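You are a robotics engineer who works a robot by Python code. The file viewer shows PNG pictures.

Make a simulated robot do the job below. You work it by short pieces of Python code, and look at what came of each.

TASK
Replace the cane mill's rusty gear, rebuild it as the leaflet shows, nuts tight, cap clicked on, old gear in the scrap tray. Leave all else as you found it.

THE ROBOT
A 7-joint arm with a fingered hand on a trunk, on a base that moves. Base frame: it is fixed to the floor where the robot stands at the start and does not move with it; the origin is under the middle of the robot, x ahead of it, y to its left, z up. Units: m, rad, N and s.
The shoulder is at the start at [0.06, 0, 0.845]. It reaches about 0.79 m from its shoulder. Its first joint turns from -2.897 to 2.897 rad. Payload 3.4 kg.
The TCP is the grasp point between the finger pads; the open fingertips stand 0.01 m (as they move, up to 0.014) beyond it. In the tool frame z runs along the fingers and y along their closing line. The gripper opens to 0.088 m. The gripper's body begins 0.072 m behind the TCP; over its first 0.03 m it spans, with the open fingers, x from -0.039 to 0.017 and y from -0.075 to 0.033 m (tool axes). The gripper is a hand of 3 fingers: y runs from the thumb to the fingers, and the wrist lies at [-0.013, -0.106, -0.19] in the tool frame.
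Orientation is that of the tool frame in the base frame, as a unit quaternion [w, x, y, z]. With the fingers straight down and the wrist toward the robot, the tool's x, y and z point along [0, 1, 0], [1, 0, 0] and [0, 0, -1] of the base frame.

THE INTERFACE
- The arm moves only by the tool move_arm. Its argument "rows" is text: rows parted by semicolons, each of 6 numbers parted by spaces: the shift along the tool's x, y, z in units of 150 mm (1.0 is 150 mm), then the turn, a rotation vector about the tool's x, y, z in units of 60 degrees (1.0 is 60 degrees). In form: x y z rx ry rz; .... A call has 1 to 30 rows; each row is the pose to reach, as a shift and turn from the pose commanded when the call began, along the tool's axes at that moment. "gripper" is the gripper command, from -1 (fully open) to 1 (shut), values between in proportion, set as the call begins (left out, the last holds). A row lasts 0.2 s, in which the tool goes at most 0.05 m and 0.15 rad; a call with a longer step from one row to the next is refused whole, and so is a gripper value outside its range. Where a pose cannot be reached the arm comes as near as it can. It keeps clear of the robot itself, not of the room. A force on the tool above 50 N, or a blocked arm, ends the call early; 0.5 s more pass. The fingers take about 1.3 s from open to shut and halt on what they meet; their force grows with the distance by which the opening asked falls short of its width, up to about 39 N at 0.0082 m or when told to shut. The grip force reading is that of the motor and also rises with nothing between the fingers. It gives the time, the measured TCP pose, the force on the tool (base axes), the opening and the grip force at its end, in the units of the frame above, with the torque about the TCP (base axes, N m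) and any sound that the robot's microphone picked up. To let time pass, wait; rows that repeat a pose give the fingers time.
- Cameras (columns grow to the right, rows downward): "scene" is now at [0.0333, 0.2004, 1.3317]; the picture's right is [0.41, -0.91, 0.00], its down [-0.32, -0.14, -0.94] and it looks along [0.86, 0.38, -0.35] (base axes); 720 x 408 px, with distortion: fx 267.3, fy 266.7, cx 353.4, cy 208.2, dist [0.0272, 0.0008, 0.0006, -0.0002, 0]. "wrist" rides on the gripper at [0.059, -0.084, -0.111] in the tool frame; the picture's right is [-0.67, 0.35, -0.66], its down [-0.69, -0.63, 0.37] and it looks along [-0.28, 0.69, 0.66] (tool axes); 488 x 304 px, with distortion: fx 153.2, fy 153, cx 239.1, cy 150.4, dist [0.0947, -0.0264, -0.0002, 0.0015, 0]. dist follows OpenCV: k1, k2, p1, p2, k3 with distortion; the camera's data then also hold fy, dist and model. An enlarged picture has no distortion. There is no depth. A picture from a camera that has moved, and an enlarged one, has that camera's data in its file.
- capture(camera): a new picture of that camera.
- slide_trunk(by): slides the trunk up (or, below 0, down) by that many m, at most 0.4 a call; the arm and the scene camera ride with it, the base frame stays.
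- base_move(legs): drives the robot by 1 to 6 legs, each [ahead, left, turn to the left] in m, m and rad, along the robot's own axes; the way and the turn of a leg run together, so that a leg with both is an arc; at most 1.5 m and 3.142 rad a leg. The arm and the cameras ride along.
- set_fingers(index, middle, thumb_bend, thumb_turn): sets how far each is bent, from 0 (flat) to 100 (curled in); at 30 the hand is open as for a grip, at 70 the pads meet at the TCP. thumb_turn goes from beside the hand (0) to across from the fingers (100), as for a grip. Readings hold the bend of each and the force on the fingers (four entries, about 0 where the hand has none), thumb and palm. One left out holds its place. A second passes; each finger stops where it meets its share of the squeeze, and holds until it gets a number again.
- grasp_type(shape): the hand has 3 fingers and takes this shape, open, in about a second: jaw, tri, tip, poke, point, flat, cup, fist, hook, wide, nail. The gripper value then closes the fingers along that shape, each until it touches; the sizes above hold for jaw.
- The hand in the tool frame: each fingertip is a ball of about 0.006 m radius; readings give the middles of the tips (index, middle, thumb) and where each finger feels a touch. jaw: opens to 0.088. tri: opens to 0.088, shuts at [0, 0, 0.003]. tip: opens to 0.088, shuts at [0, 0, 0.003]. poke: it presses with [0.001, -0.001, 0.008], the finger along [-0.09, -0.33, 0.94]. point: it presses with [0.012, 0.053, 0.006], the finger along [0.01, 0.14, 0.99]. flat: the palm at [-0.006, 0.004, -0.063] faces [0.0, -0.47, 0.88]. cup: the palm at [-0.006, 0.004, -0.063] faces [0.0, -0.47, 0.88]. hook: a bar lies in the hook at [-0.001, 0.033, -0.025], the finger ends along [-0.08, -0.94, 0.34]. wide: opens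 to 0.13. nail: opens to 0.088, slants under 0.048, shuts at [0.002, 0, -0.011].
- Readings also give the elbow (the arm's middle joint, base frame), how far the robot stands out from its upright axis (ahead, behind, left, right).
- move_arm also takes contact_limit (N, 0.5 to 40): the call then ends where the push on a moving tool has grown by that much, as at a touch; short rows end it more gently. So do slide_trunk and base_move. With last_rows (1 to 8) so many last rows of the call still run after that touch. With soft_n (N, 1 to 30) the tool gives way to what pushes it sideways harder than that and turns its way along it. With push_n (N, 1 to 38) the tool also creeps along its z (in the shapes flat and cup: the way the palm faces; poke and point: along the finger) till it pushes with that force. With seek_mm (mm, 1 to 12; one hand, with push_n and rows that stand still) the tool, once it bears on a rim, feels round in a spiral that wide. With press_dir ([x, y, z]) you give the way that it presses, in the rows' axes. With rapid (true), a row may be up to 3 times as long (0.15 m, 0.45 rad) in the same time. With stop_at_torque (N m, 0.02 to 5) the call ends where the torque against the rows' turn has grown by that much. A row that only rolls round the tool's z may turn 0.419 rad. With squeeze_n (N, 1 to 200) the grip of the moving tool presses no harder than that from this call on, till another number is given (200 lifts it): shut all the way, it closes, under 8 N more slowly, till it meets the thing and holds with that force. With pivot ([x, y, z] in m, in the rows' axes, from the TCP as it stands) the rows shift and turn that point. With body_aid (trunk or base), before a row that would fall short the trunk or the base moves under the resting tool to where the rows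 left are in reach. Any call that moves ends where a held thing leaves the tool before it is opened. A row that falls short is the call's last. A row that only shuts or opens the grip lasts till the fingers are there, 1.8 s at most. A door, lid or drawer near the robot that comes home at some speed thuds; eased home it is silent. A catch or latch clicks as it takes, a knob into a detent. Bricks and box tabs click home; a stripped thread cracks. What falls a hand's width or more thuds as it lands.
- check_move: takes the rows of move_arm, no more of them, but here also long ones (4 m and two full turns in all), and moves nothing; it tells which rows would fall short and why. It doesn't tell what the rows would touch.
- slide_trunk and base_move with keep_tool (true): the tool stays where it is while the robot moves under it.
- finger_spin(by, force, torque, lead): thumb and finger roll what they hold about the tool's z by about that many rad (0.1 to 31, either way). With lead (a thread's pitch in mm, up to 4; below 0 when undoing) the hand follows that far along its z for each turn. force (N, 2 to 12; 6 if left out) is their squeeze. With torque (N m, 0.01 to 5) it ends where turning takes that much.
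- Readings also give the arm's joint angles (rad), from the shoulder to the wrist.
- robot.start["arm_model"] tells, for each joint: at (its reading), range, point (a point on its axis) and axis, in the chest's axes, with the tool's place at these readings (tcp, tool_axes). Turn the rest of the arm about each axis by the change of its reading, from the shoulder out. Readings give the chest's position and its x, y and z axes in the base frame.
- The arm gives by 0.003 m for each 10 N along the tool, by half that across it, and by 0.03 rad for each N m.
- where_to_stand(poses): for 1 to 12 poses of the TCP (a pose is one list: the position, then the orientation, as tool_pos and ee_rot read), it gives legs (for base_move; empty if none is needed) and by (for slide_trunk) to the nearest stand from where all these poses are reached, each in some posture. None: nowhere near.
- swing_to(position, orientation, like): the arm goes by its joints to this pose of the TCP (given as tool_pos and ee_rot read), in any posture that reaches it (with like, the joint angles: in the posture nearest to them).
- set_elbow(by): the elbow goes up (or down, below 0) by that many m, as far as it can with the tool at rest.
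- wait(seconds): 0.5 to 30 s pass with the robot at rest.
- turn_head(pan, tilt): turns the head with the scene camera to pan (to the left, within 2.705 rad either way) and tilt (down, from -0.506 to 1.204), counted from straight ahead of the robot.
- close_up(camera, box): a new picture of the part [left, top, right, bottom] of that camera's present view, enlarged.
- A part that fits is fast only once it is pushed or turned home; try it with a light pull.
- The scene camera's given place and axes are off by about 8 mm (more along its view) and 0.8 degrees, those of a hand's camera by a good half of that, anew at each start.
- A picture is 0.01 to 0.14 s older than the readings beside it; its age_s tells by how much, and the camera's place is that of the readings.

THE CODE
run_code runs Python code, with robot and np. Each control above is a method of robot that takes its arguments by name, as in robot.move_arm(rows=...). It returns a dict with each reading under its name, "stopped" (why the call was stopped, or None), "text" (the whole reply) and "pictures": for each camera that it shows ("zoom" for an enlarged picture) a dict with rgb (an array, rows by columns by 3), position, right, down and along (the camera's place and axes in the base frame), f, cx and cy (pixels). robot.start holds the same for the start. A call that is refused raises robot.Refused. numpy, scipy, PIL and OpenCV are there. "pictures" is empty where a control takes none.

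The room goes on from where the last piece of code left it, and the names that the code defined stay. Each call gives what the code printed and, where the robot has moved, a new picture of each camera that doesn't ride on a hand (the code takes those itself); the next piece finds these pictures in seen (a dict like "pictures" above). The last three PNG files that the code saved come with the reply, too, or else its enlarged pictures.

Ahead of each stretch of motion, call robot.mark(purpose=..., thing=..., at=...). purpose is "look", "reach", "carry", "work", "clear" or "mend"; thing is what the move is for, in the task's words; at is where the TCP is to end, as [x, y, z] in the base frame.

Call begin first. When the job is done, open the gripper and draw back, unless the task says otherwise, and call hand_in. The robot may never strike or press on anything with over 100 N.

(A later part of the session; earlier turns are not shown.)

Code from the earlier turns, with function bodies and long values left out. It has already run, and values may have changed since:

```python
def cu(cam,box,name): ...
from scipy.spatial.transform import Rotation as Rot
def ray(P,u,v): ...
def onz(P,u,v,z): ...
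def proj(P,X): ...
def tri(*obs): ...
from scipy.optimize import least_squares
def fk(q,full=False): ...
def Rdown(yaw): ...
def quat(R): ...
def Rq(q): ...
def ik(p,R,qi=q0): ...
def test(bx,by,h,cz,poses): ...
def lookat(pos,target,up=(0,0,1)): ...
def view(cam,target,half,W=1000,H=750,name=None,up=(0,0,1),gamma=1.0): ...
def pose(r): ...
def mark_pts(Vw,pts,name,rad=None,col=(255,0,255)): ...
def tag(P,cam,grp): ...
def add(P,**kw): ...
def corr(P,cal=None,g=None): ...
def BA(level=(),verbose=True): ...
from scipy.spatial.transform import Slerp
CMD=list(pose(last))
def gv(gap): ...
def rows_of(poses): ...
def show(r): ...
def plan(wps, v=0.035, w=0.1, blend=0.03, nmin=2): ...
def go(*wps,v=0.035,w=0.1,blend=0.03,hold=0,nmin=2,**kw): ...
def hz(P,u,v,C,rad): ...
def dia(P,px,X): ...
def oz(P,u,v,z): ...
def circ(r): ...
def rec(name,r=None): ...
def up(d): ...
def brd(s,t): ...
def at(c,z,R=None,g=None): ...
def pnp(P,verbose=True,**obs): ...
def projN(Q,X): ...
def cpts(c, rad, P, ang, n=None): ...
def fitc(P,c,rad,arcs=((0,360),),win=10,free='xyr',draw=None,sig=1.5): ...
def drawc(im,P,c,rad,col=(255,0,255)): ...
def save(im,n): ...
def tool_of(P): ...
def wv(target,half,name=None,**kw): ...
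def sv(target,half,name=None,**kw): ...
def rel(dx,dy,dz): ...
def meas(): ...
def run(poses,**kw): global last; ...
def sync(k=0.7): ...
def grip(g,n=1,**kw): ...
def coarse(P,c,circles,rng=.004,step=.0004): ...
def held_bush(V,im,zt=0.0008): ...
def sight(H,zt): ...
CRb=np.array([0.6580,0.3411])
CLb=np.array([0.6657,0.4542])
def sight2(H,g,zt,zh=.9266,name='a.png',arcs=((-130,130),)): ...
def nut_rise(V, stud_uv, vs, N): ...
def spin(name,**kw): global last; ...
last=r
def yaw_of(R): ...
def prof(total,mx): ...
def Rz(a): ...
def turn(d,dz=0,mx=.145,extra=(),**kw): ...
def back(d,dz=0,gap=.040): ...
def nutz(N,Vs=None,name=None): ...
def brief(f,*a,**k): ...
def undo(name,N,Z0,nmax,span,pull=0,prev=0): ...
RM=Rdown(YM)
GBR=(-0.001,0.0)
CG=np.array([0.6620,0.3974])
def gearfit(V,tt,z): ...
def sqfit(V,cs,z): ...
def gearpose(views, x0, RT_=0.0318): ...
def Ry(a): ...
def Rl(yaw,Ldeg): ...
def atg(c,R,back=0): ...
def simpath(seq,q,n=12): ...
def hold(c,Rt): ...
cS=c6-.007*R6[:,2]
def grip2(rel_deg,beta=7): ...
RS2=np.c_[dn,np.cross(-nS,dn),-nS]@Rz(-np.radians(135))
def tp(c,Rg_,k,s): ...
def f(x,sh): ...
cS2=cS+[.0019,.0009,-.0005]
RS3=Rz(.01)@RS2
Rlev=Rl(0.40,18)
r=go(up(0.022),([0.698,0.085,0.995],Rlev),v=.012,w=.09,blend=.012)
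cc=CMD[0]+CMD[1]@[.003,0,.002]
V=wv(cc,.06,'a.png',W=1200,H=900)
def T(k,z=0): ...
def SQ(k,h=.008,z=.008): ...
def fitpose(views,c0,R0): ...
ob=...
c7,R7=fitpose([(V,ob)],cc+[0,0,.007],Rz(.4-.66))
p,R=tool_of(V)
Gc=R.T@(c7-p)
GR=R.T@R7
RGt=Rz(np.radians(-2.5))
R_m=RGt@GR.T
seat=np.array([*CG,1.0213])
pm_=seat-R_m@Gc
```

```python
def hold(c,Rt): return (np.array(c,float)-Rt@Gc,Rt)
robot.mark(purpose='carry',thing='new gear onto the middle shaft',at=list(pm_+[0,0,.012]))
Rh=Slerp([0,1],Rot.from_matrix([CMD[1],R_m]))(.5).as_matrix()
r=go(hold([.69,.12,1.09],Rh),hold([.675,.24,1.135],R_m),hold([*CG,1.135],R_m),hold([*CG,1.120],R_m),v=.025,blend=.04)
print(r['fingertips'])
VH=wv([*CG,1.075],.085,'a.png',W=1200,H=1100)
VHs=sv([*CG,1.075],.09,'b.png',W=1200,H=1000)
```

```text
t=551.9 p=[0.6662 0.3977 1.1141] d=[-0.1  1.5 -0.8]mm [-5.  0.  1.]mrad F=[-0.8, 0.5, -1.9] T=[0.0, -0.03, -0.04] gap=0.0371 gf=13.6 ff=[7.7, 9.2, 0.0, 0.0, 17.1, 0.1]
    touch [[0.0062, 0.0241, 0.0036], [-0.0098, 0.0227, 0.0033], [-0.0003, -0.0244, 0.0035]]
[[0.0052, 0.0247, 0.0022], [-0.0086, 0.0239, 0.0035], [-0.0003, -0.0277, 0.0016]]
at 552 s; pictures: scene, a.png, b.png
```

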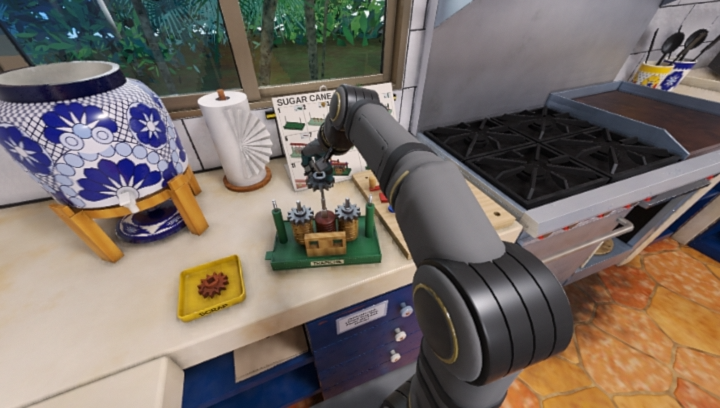

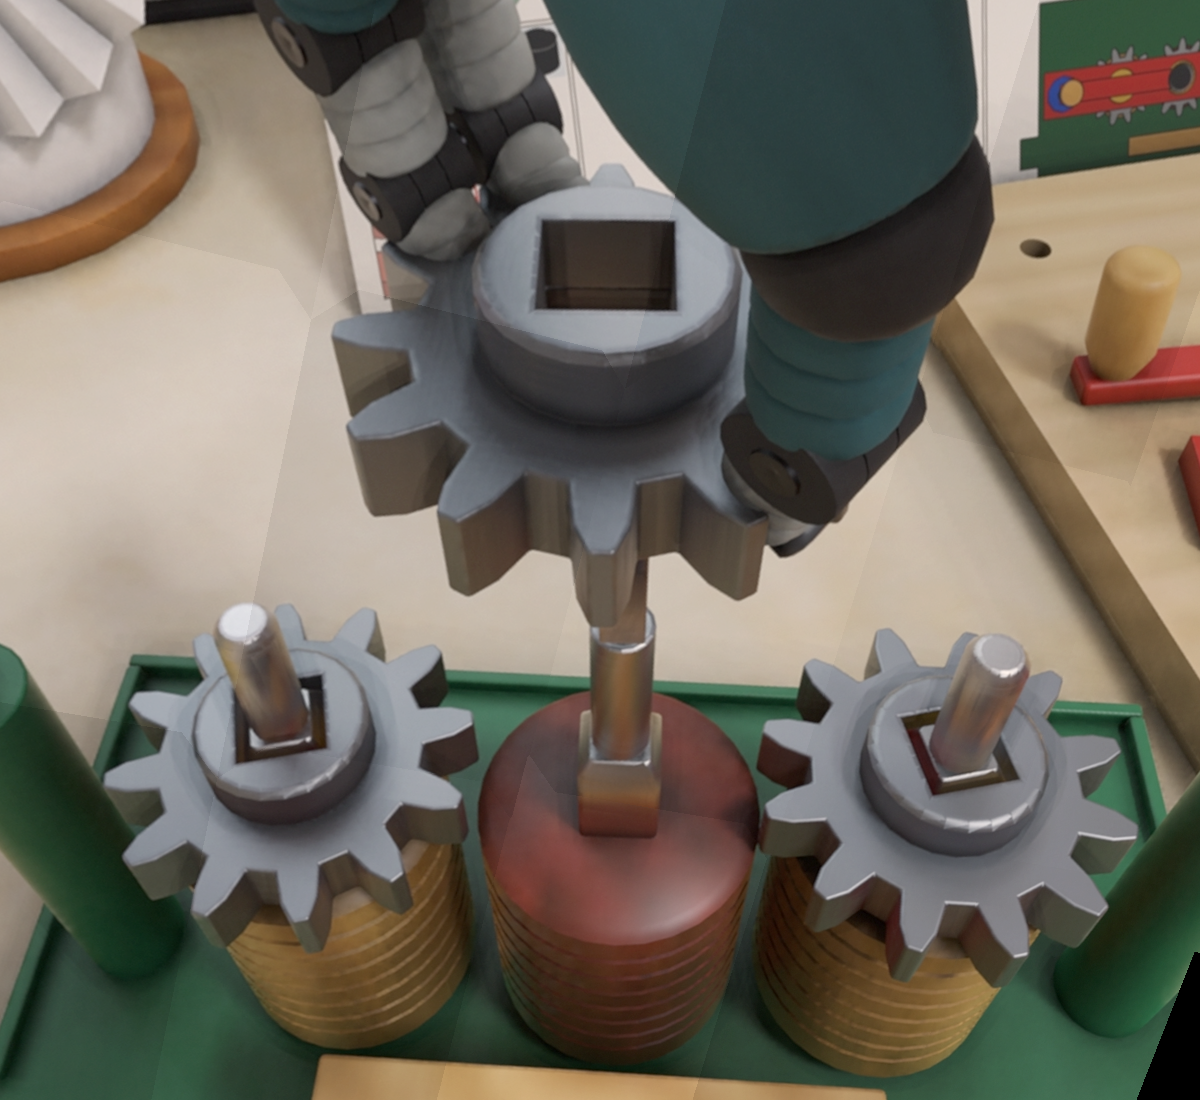

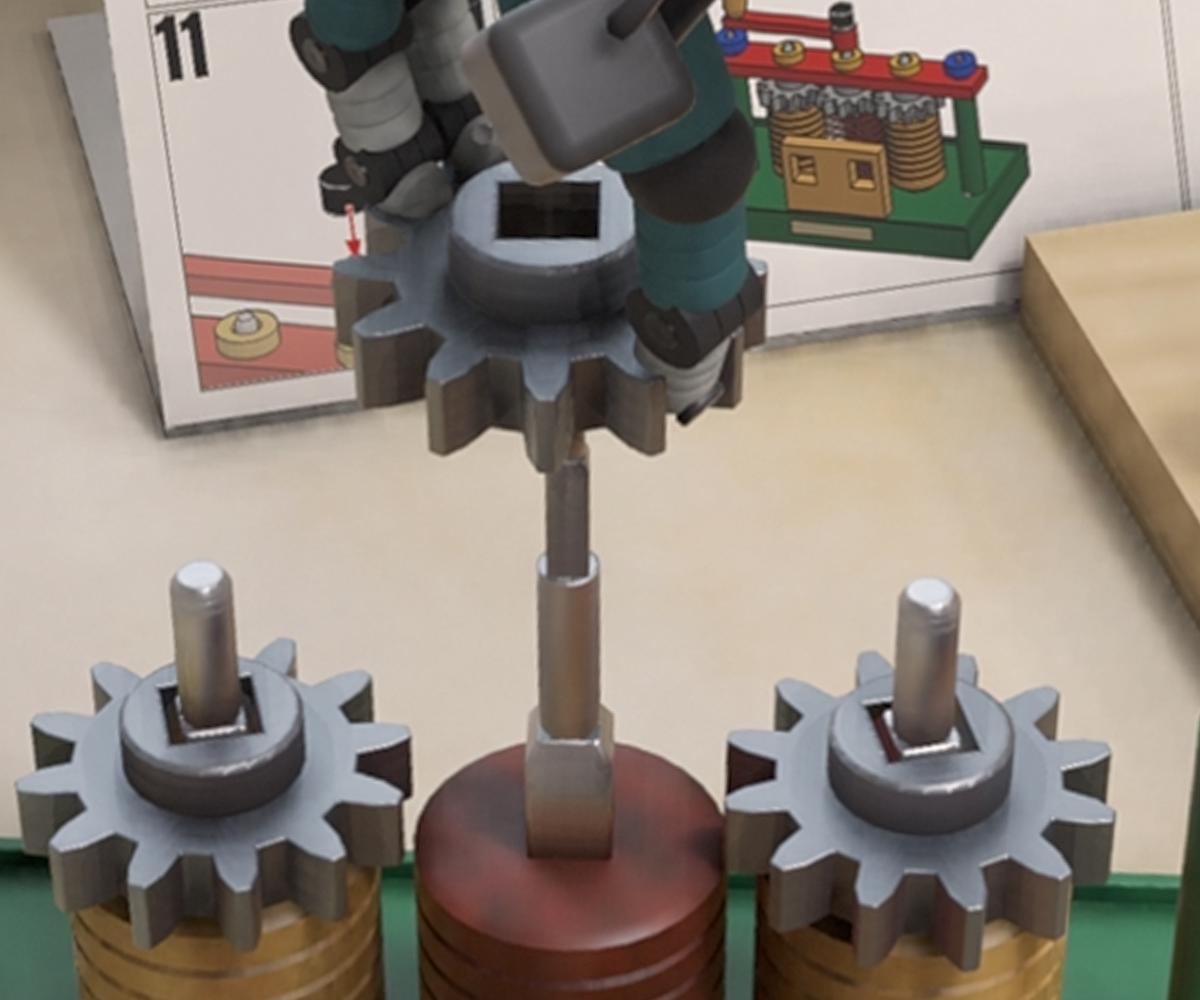

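```python
pnp(VH,shL=(243,622),shR=(998,654),rimBR=(1142,705),fpBL=(320,1055),fpBR=(885,1093),hb1=(1035,248))
ob=[(T(0),(612,165)),(T(2),(386,247)),(T(3),(335,330)),(T(4),(350,430)),(T(5),(447,511)),(T(6),(600,551)),(T(7),(757,520)),(T(4,-.014),(368,510)),(T(5,-.014),(460,592)),(T(6,-.014),(599,626)),(T(7,-.014),(748,598)),
    (SQ(0),(537,218)),(SQ(3),(678,219)),(SQ(2),(679,311)),(SQ(1),(532,311))]
obs_=[(T(3),(335,263)),(T(4),(356,328)),(T(5),(434,378)),(T(6),(545,398)),(T(7),(657,380)),(T(9),(767,266)),(T(5,-.014),(437,452)),(T(6,-.014),(545,471)),(T(7,-.014),(655,453)),(SQ(0),(498,181)),(SQ(3),(600,181)),(SQ(2),(600,239)),(SQ(1),(496,239))]
c8,R8=fitpose([(VH,ob)],np.r_[CG,1.12],RGt);fitpose([(VHs,obs_)],np.r_[CG,1.12],RGt);c9,R9=fitpose([(VH,ob),(VHs,obs_)],np.r_[CG,1.12],RGt)
gearfit(VH,[(131,702),(107,779),(126,858),(199,912),(303,919),(396,878),(461,803),(471,716),(434,647),(368,610),(286,605)],1.0213)
gearfit(VH,[(765,726),(765,816),(816,893),(914,948),(1019,954),(1101,911),(1135,829),(1115,744),(1056,675),(883,630),(812,661)],1.0213)
sqfit(VH,[(581,834),(658,836)],1.0075);sqfit(VH,[(591,760),(650,762)],1.029)
im=VH['rgb'].copy();fr=fitc(VH,coarse(VH,[*CG,1.0075],[(0,.025,((-100,100),))]),.025,arcs=((-100,100),),free='xyr',win=8,draw=im);save(im,'a.png')
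print('shoulder',oz(VH,622,628,1.0615),oz(VHs,568,567,1.0615))
```

```text
pnp [ 1.5641 -0.1907 -0.3018  5.6014 -1.7927  0.9853] TCP shift mm [ 1.7409  0.4758 -0.094 ] res [ 0.  -1.9 -0.4 -0.6 -2.3  1.8  1.4  1.6  0.6 -0.5  0.6 -0.8]
centre [0.6636 0.3987 1.1188] normal [-0.0107  0.0231  0.9997] yaw -2.07 res [1.7 2.8 1.8 1.7 1.6 2.4 3.3 0.9 0.6 1.7 1.5 2.7 2.  3.3 3.8] sd [0.4 0.1 0.4 7.  6.8 4.6]
centre [0.6619 0.3991 1.12  ] normal [-0.0567  0.0022  0.9984] yaw -1.77 res [2.5 1.4 1.  1.2 1.4 3.1 0.4 0.5 1.  1.2 2.3 4.7 4.7] sd [ 2.   0.1  1.3  8.2 10.6  7.5]
centre [0.6645 0.3989 1.1179] normal [-0.0327  0.0131  0.9994] yaw -1.95 res [2.5 3.7 2.1 1.4 1.6 1.5 1.7 0.4 0.6 0.6 1.3 3.1 2.8 4.8 4.9 1.1 1.6 1.9 2.9 3.2 3.2 1.  1.6 2.2 1.9 3.  4.4 4.5] sd [0.3 0.1 0.2 5.1 5.2 3.8]
z 1.0213 centre [0.6655 0.4544] r 0.0318 phase 11.04 [ 1.  -0.7 -1.2 -0.4  0.6 -0.7 -0.7  0.5  1.5  0.5 -0.5]
z 1.0213 centre [0.6587 0.3413] r 0.0317 phase 10.99 [-0.6  1.4 -0.7  0.5  0.4 -0.1  0.9  0.5 -0.3 -0.4 -1.7]
square [[0.6555, 0.4039], [0.655, 0.3901]] sides [0.0138] angles [-2.1]
square [[0.6584, 0.4018], [0.6579, 0.392]] sides [0.0099] angles [-2.8]
  circle [0.6608 0.3972 1.0075] dia 0.0512 med res px 0.24
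shoulder [0.6623 0.3968 1.0615] [0.663  0.3969 1.0615]
at 552 s; pictures: a.png
```

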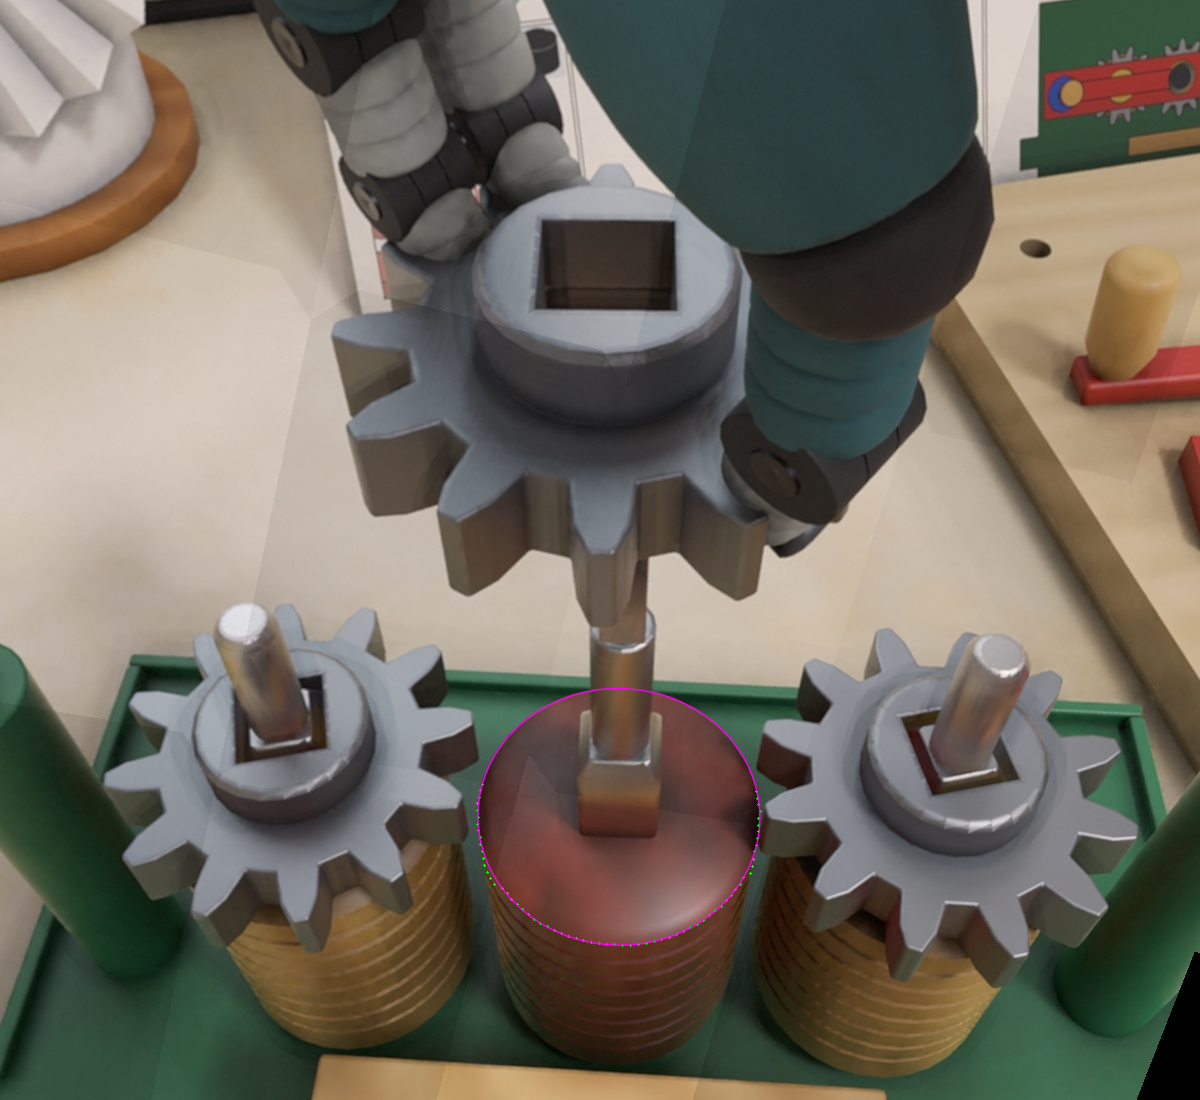

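```python
def SQ(k,h=.0079,z=.010): return [h*np.sqrt(2)*np.cos(np.pi/4+k*np.pi/2),h*np.sqrt(2)*np.sin(np.pi/4+k*np.pi/2),z]
ob=ob[:11]+[(SQ(0),(537,218)),(SQ(3),(678,219)),(SQ(2),(679,311)),(SQ(1),(532,311))]
obs_=obs_[:9]+[(SQ(0),(498,181)),(SQ(3),(600,181)),(SQ(2),(600,239)),(SQ(1),(496,239))]
c8,R8=fitpose([(VH,ob)],np.r_[CG,1.12],RGt);fitpose([(VHs,obs_)],np.r_[CG,1.12],RGt);c9,R9=fitpose([(VH,ob),(VHs,obs_)],np.r_[CG,1.12],RGt)
RGt=Rz(np.radians(-3.3));CG=np.array([0.6622,0.3972])
cm=(c8+c9)/2;Rm_=Rot.from_matrix([R8,R9]).mean().as_matrix()
Gc=CMD[1].T@(cm-CMD[0]);GR=CMD[1].T@Rm_;R_m=RGt@GR.T
r=go(hold([*CG,1.113],R_m),hold([*CG,1.052],R_m),v=.012,contact_limit=3,blend=.005)
VH=wv([*CG,1.03],.075,'a.png',W=1200,H=1000)
VHs=sv([*CG,1.035],.09,'b.png',W=1200,H=1000)
```

```text
centre [0.665  0.3988 1.1167] normal [-0.0194  0.0007  0.9998] yaw -1.69 res [0.8 1.9 0.6 0.2 1.  1.  0.9 1.  0.6 1.  1.  0.5 0.2 0.7 0.7] sd [0.4 0.1 0.4 7.  6.9 4.7]
centre [0.6667 0.3992 1.1157] normal [-0.0314 -0.0026  0.9995] yaw -1.7 res [0.3 0.8 0.5 1.1 0.9 1.5 0.7 0.8 1.  1.3 1.8 1.4 1.5] sd [ 2.   0.1  1.4  8.2 10.7  7.7]
centre [0.6653 0.399  1.1165] normal [-0.0234  0.0007  0.9997] yaw -1.76 res [0.8 1.9 0.8 0.3 1.3 1.1 1.2 0.6 0.7 0.4 1.8 0.1 0.8 1.  1.3 0.9 1.2 0.8 1.4 1.2 0.6 1.  1.2 1.5 1.  2.4 1.8 1. ] sd [0.3 0.1 0.2 5.  5.2 3.9]
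t=555.3 p=[0.6627 0.3952 1.0479] d=[-0.5  0.7 -2.4]mm [-5. -3.  0.]mrad F=[0.9, 0.3, -2.6] T=[0.01, -0.01, 0.02] gap=0.0371 gf=14.3 ff=[7.8, 9.2, 0.1, 0.0, 17.2, 0.1]
    touch [[0.0061, 0.0242, 0.0036], [-0.011, 0.0231, 0.0035], [-0.0005, -0.0251, 0.0029]]
at 555 s; pictures: scene, a.png, b.png
```

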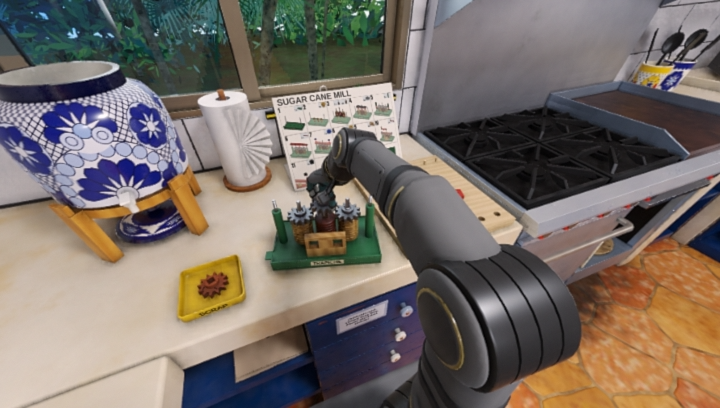

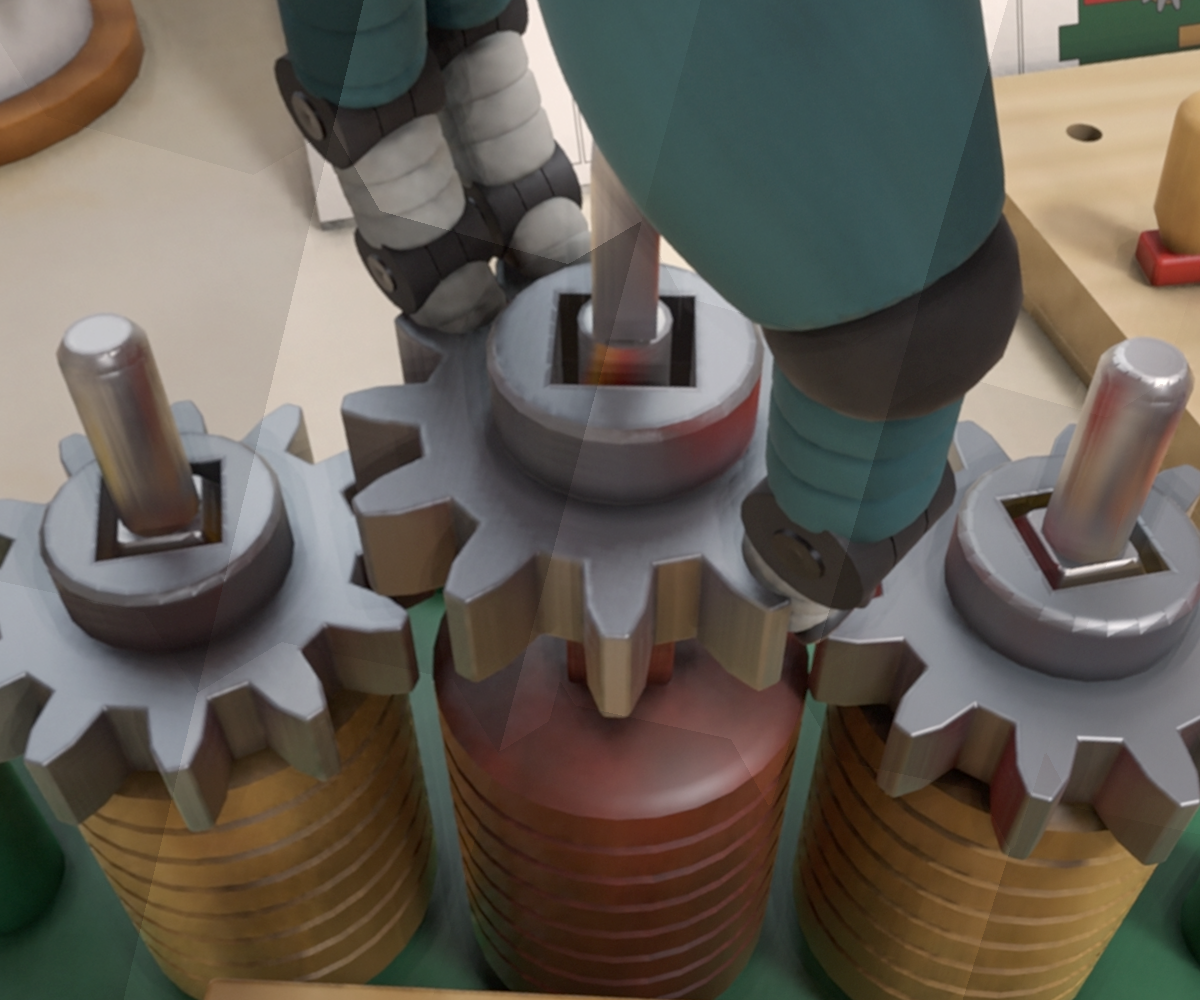

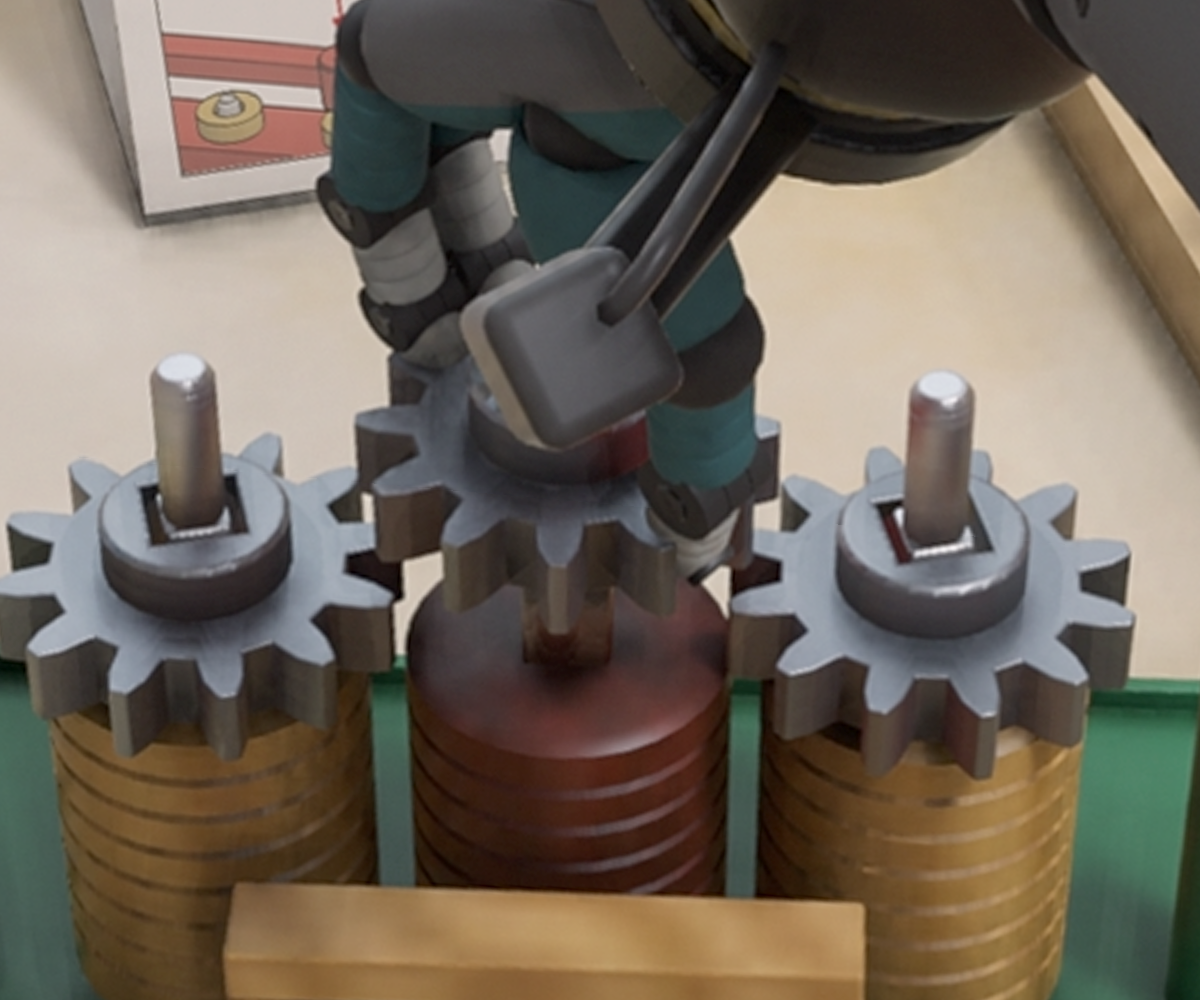

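```python
print(CMD, Gc)
wv([0.6622,0.3972,1.04],0.06,'w1.png')
sv([0.6622,0.3972,1.04],0.09,'s1.png')
```

```text
[array([0.6632, 0.3945, 1.0502]), array([[-0.5951,  0.7983,  0.0923],
       [ 0.7956,  0.6014, -0.0726],
       [-0.1135,  0.0302, -0.9931]])] [ 0.0025  0.0009 -0.002 ]
at 555 s; pictures: w1.png, s1.png
```

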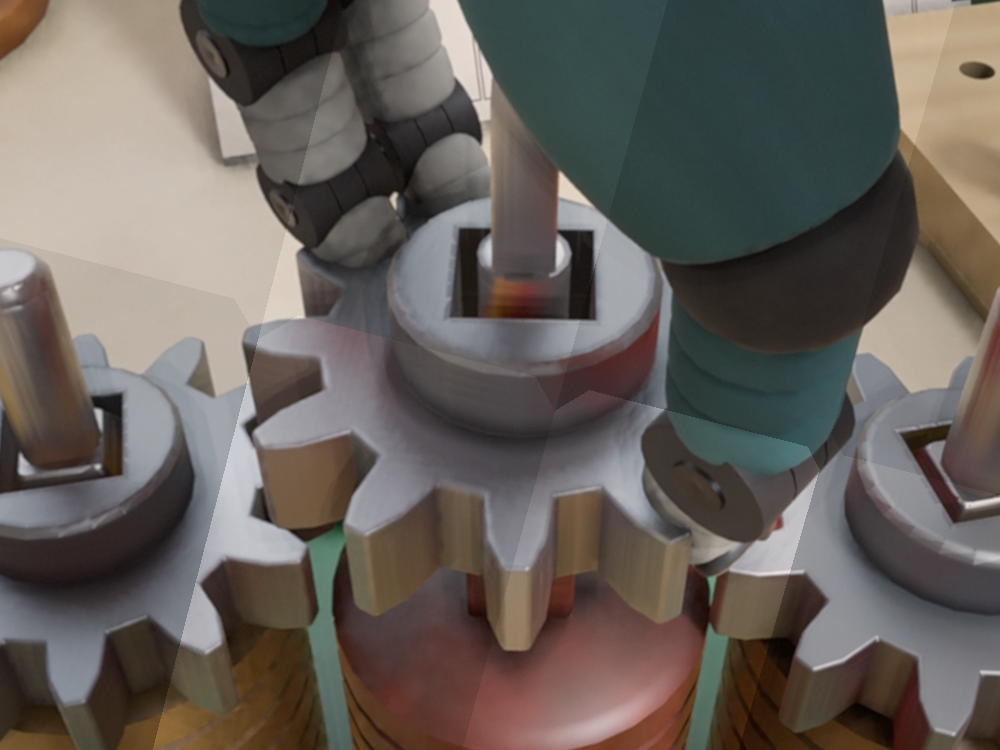

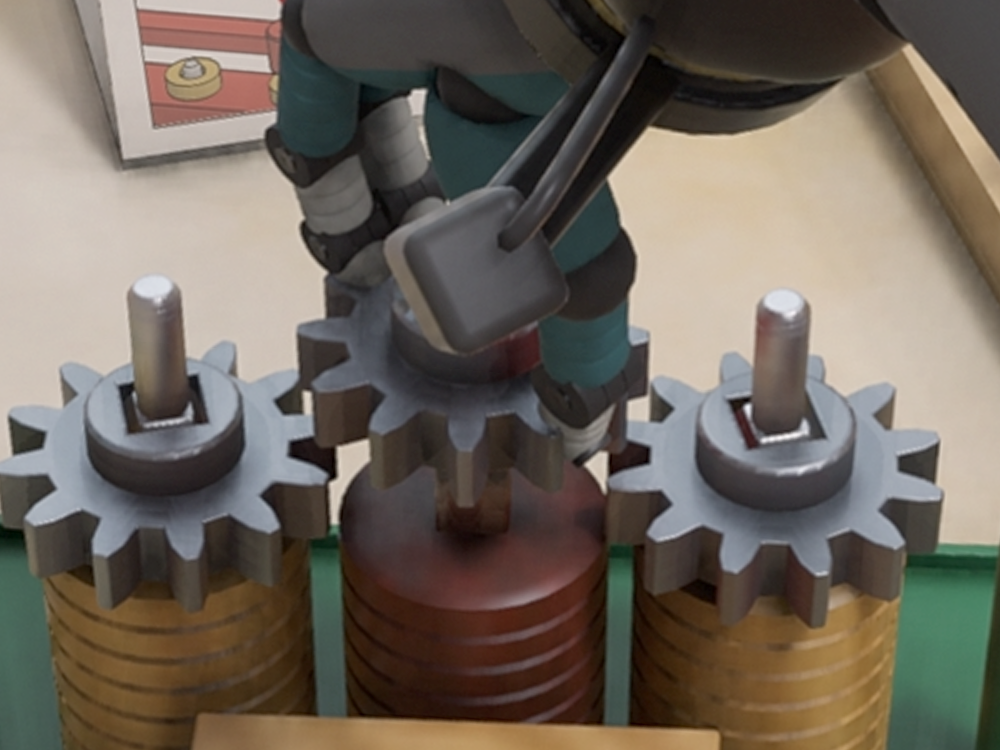

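```python
robot.mark(purpose='carry',thing='new gear onto the middle shaft',at=[0.663,0.3945,1.022])
go(up(-0.028),v=0.003,contact_limit=2.5)
print(CMD[0], last['finger forces'], {k:last[k] for k in last if 'touch' in k or 'palm' in k})
wv([0.6622,0.3972,1.03],0.06,'w1.png')
sv([0.6622,0.3972,1.03],0.09,'s1.png')
```

```text
t=558.5 p=[0.6625 0.3961 1.0243] d=[-0.7  1.5 -0. ]mm [-5.  0. -0.]mrad F=[-0.3, 0.0, -0.2] T=[-0.03, 0.04, -0.05] gap=0.0371 gf=14.2 ff=[7.4, 9.8, 0.1, 0.0, 17.2, 2.0]
   STOP stopped in row 13: the force on the tool changed by as much as was asked; the commanded pose now lies on the row's line, as far along as the tool got
    touch [[0.0057, 0.0242, 0.0037], [-0.0097, 0.0224, 0.0039], [-0.0006, -0.0245, 0.0028]]
[0.6632 0.3945 1.0244] [7.4, 9.8, 0.1, 0.0, 17.2, 2.0] {'touch': [[0.0057, 0.0242, 0.0037], [-0.0097, 0.0224, 0.0039], [-0.0006, -0.0245, 0.0028]]}
at 559 s; pictures: scene, w1.png, s1.png
```

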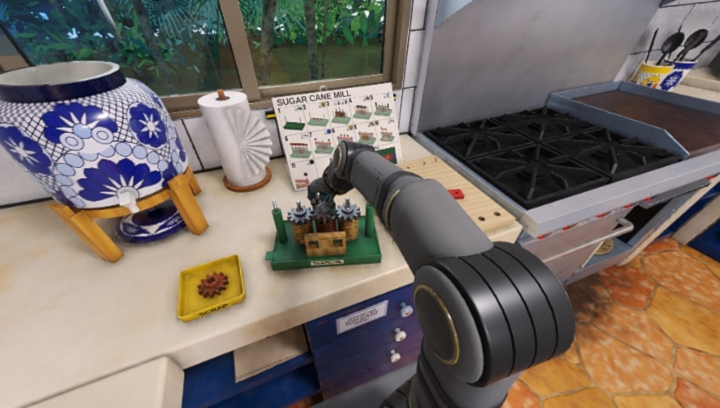

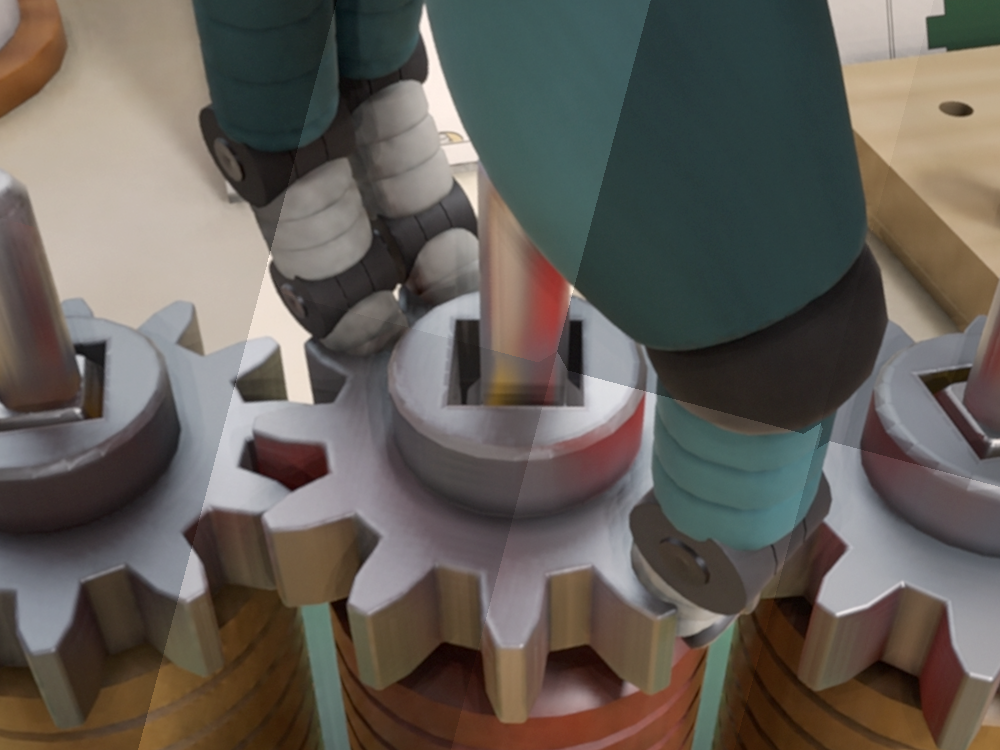

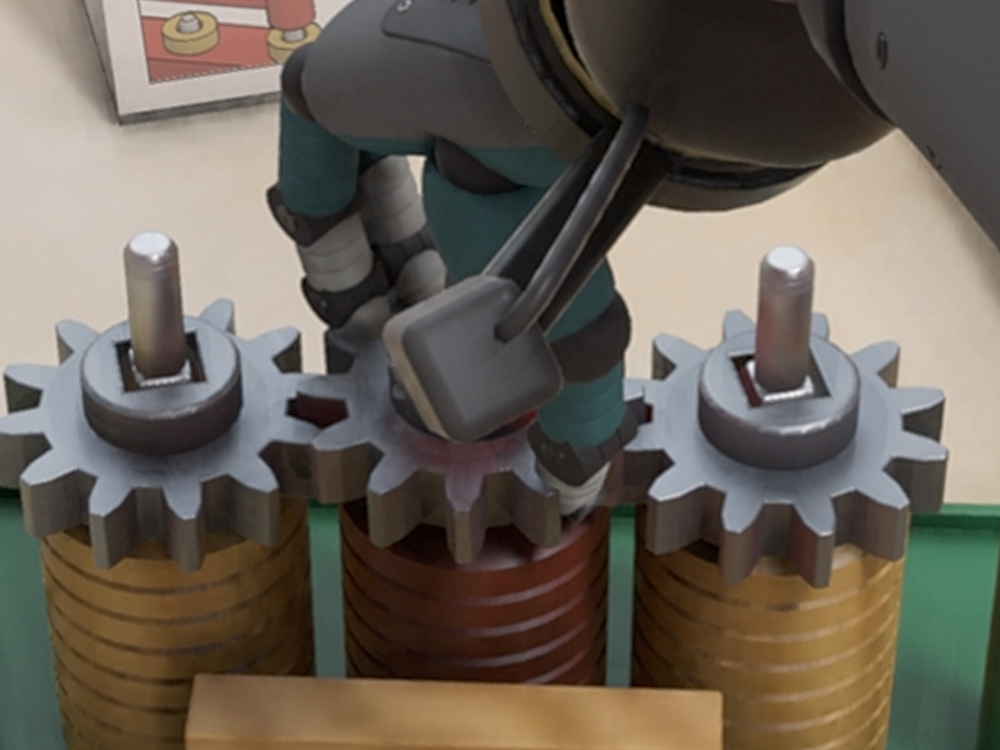

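```python
robot.mark(purpose='clear',thing='new gear',at=[0.663,0.3945,1.05])
run([up(0.0005)]*4,gripper=gv(0.047))
print({k:last[k] for k in last if 'touch' in k or 'palm' in k})
wv([0.6622,0.3972,1.03],0.06,'w1.png')
sv([0.6622,0.3972,1.03],0.09,'s1.png')
```

```text
t=560.6 p=[0.6624 0.3953 1.026 ] d=[-0.8  0.8  1.2]mm [-4. -2.  3.]mrad F=[-0.01, -0.11, 1.33] T=[0.01, 0.04, 0.0] gap=0.0411 gf=2.1 ff=[1.9, 0.4, 0.0, 0.0, 2.6, 0.5]
    touch [[0.0034, 0.0229, 0.0064], [-0.0101, 0.0217, 0.0079], [0.0, -0.0235, 0.0052]]
{'touch': [[0.0034, 0.0229, 0.0064], [-0.0101, 0.0217, 0.0079], [0.0, -0.0235, 0.0052]]}
at 561 s; pictures: scene, w1.png, s1.png
```

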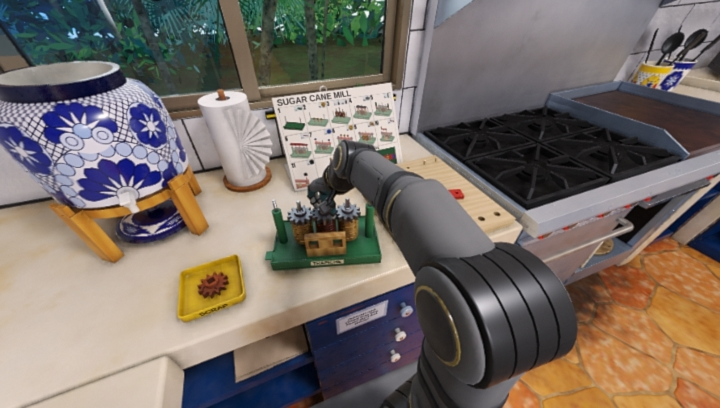

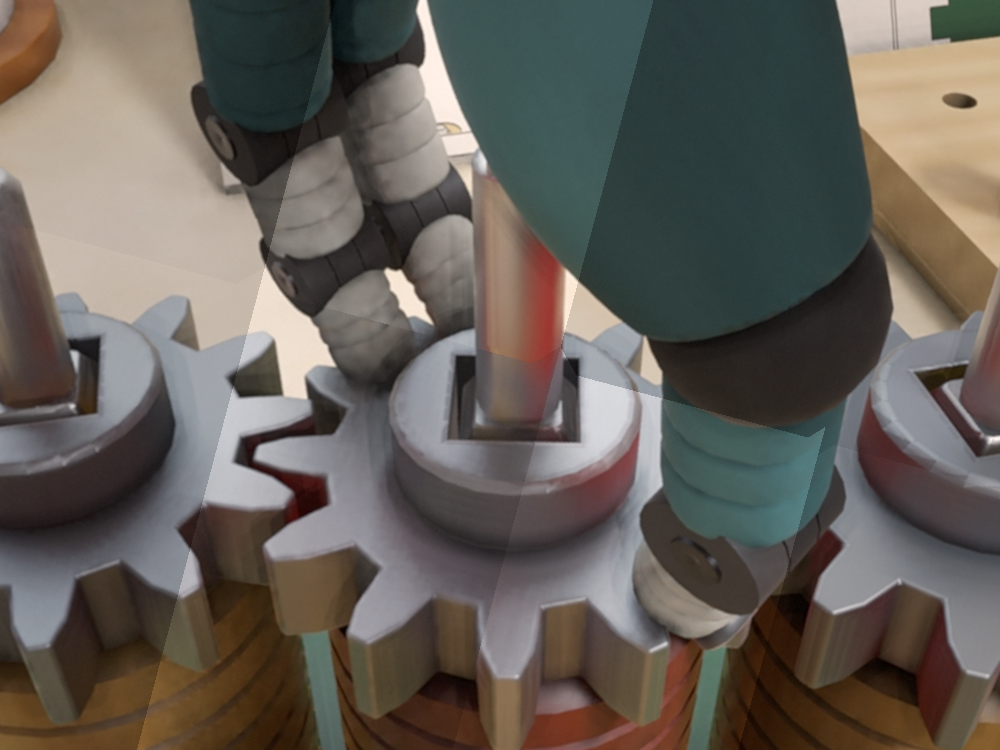

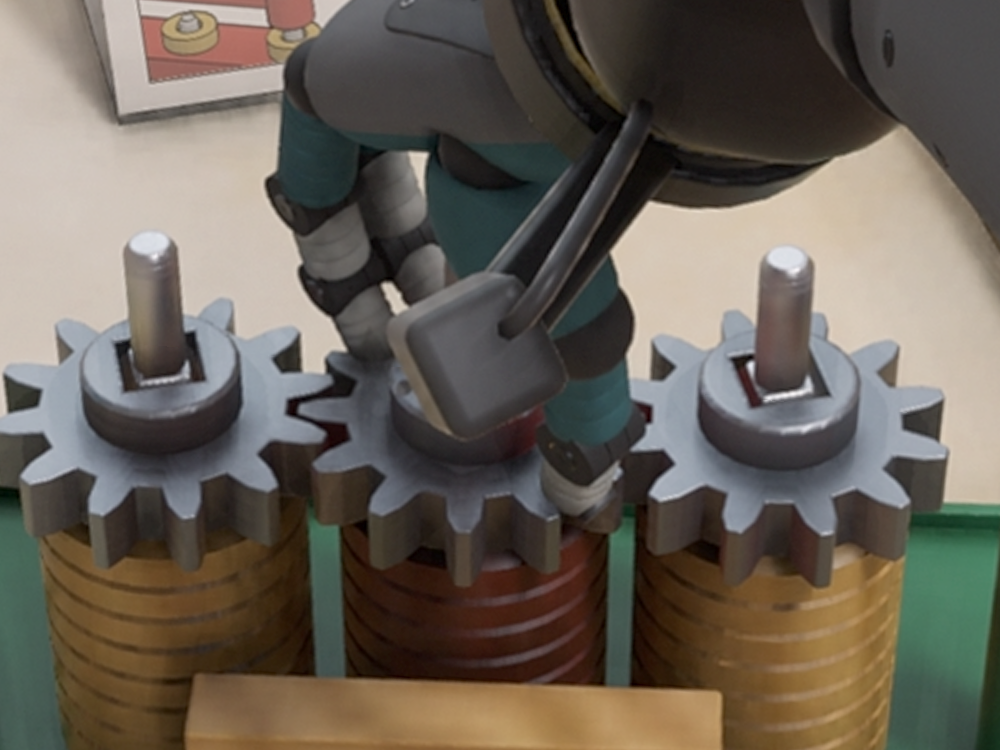

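```python
print(GBR, RM)
robot.mark(purpose='clear',thing='new gear',at=[0.663,0.3945,1.135])
p0,R0=CMD[0].copy(),CMD[1]
ps=[(p0+[0,0,.0005],R0),(p0+[0,0,.001],R0)]+plan([(p0+[0,0,0.11],R0)],0.025,0.1,0.03,2)
run(ps,gripper=gv(0.054))
sv([0.6622,0.3972,1.03],0.09,'s1.png')
wv([0.6622,0.3972,1.03],0.06,'w1.png')
```

```text
(-0.001, 0.0) [[ 0.0689  0.9976  0.    ]
 [ 0.9976 -0.0689  0.    ]
 [ 0.      0.     -1.    ]]
t=563.6 p=[0.6611 0.3953 1.1353] d=[-2.1  0.8  0.5]mm [-3. -5.  1.]mrad F=[0.0, -0.2, 0.4] T=[-0.01, 0.01, -0.02] gap=0.0542 gf=0.2 ff=[0.0, 0.1, 0.1, 0.1, 0.0, 0.0]
at 564 s; pictures: scene, s1.png, w1.png
```

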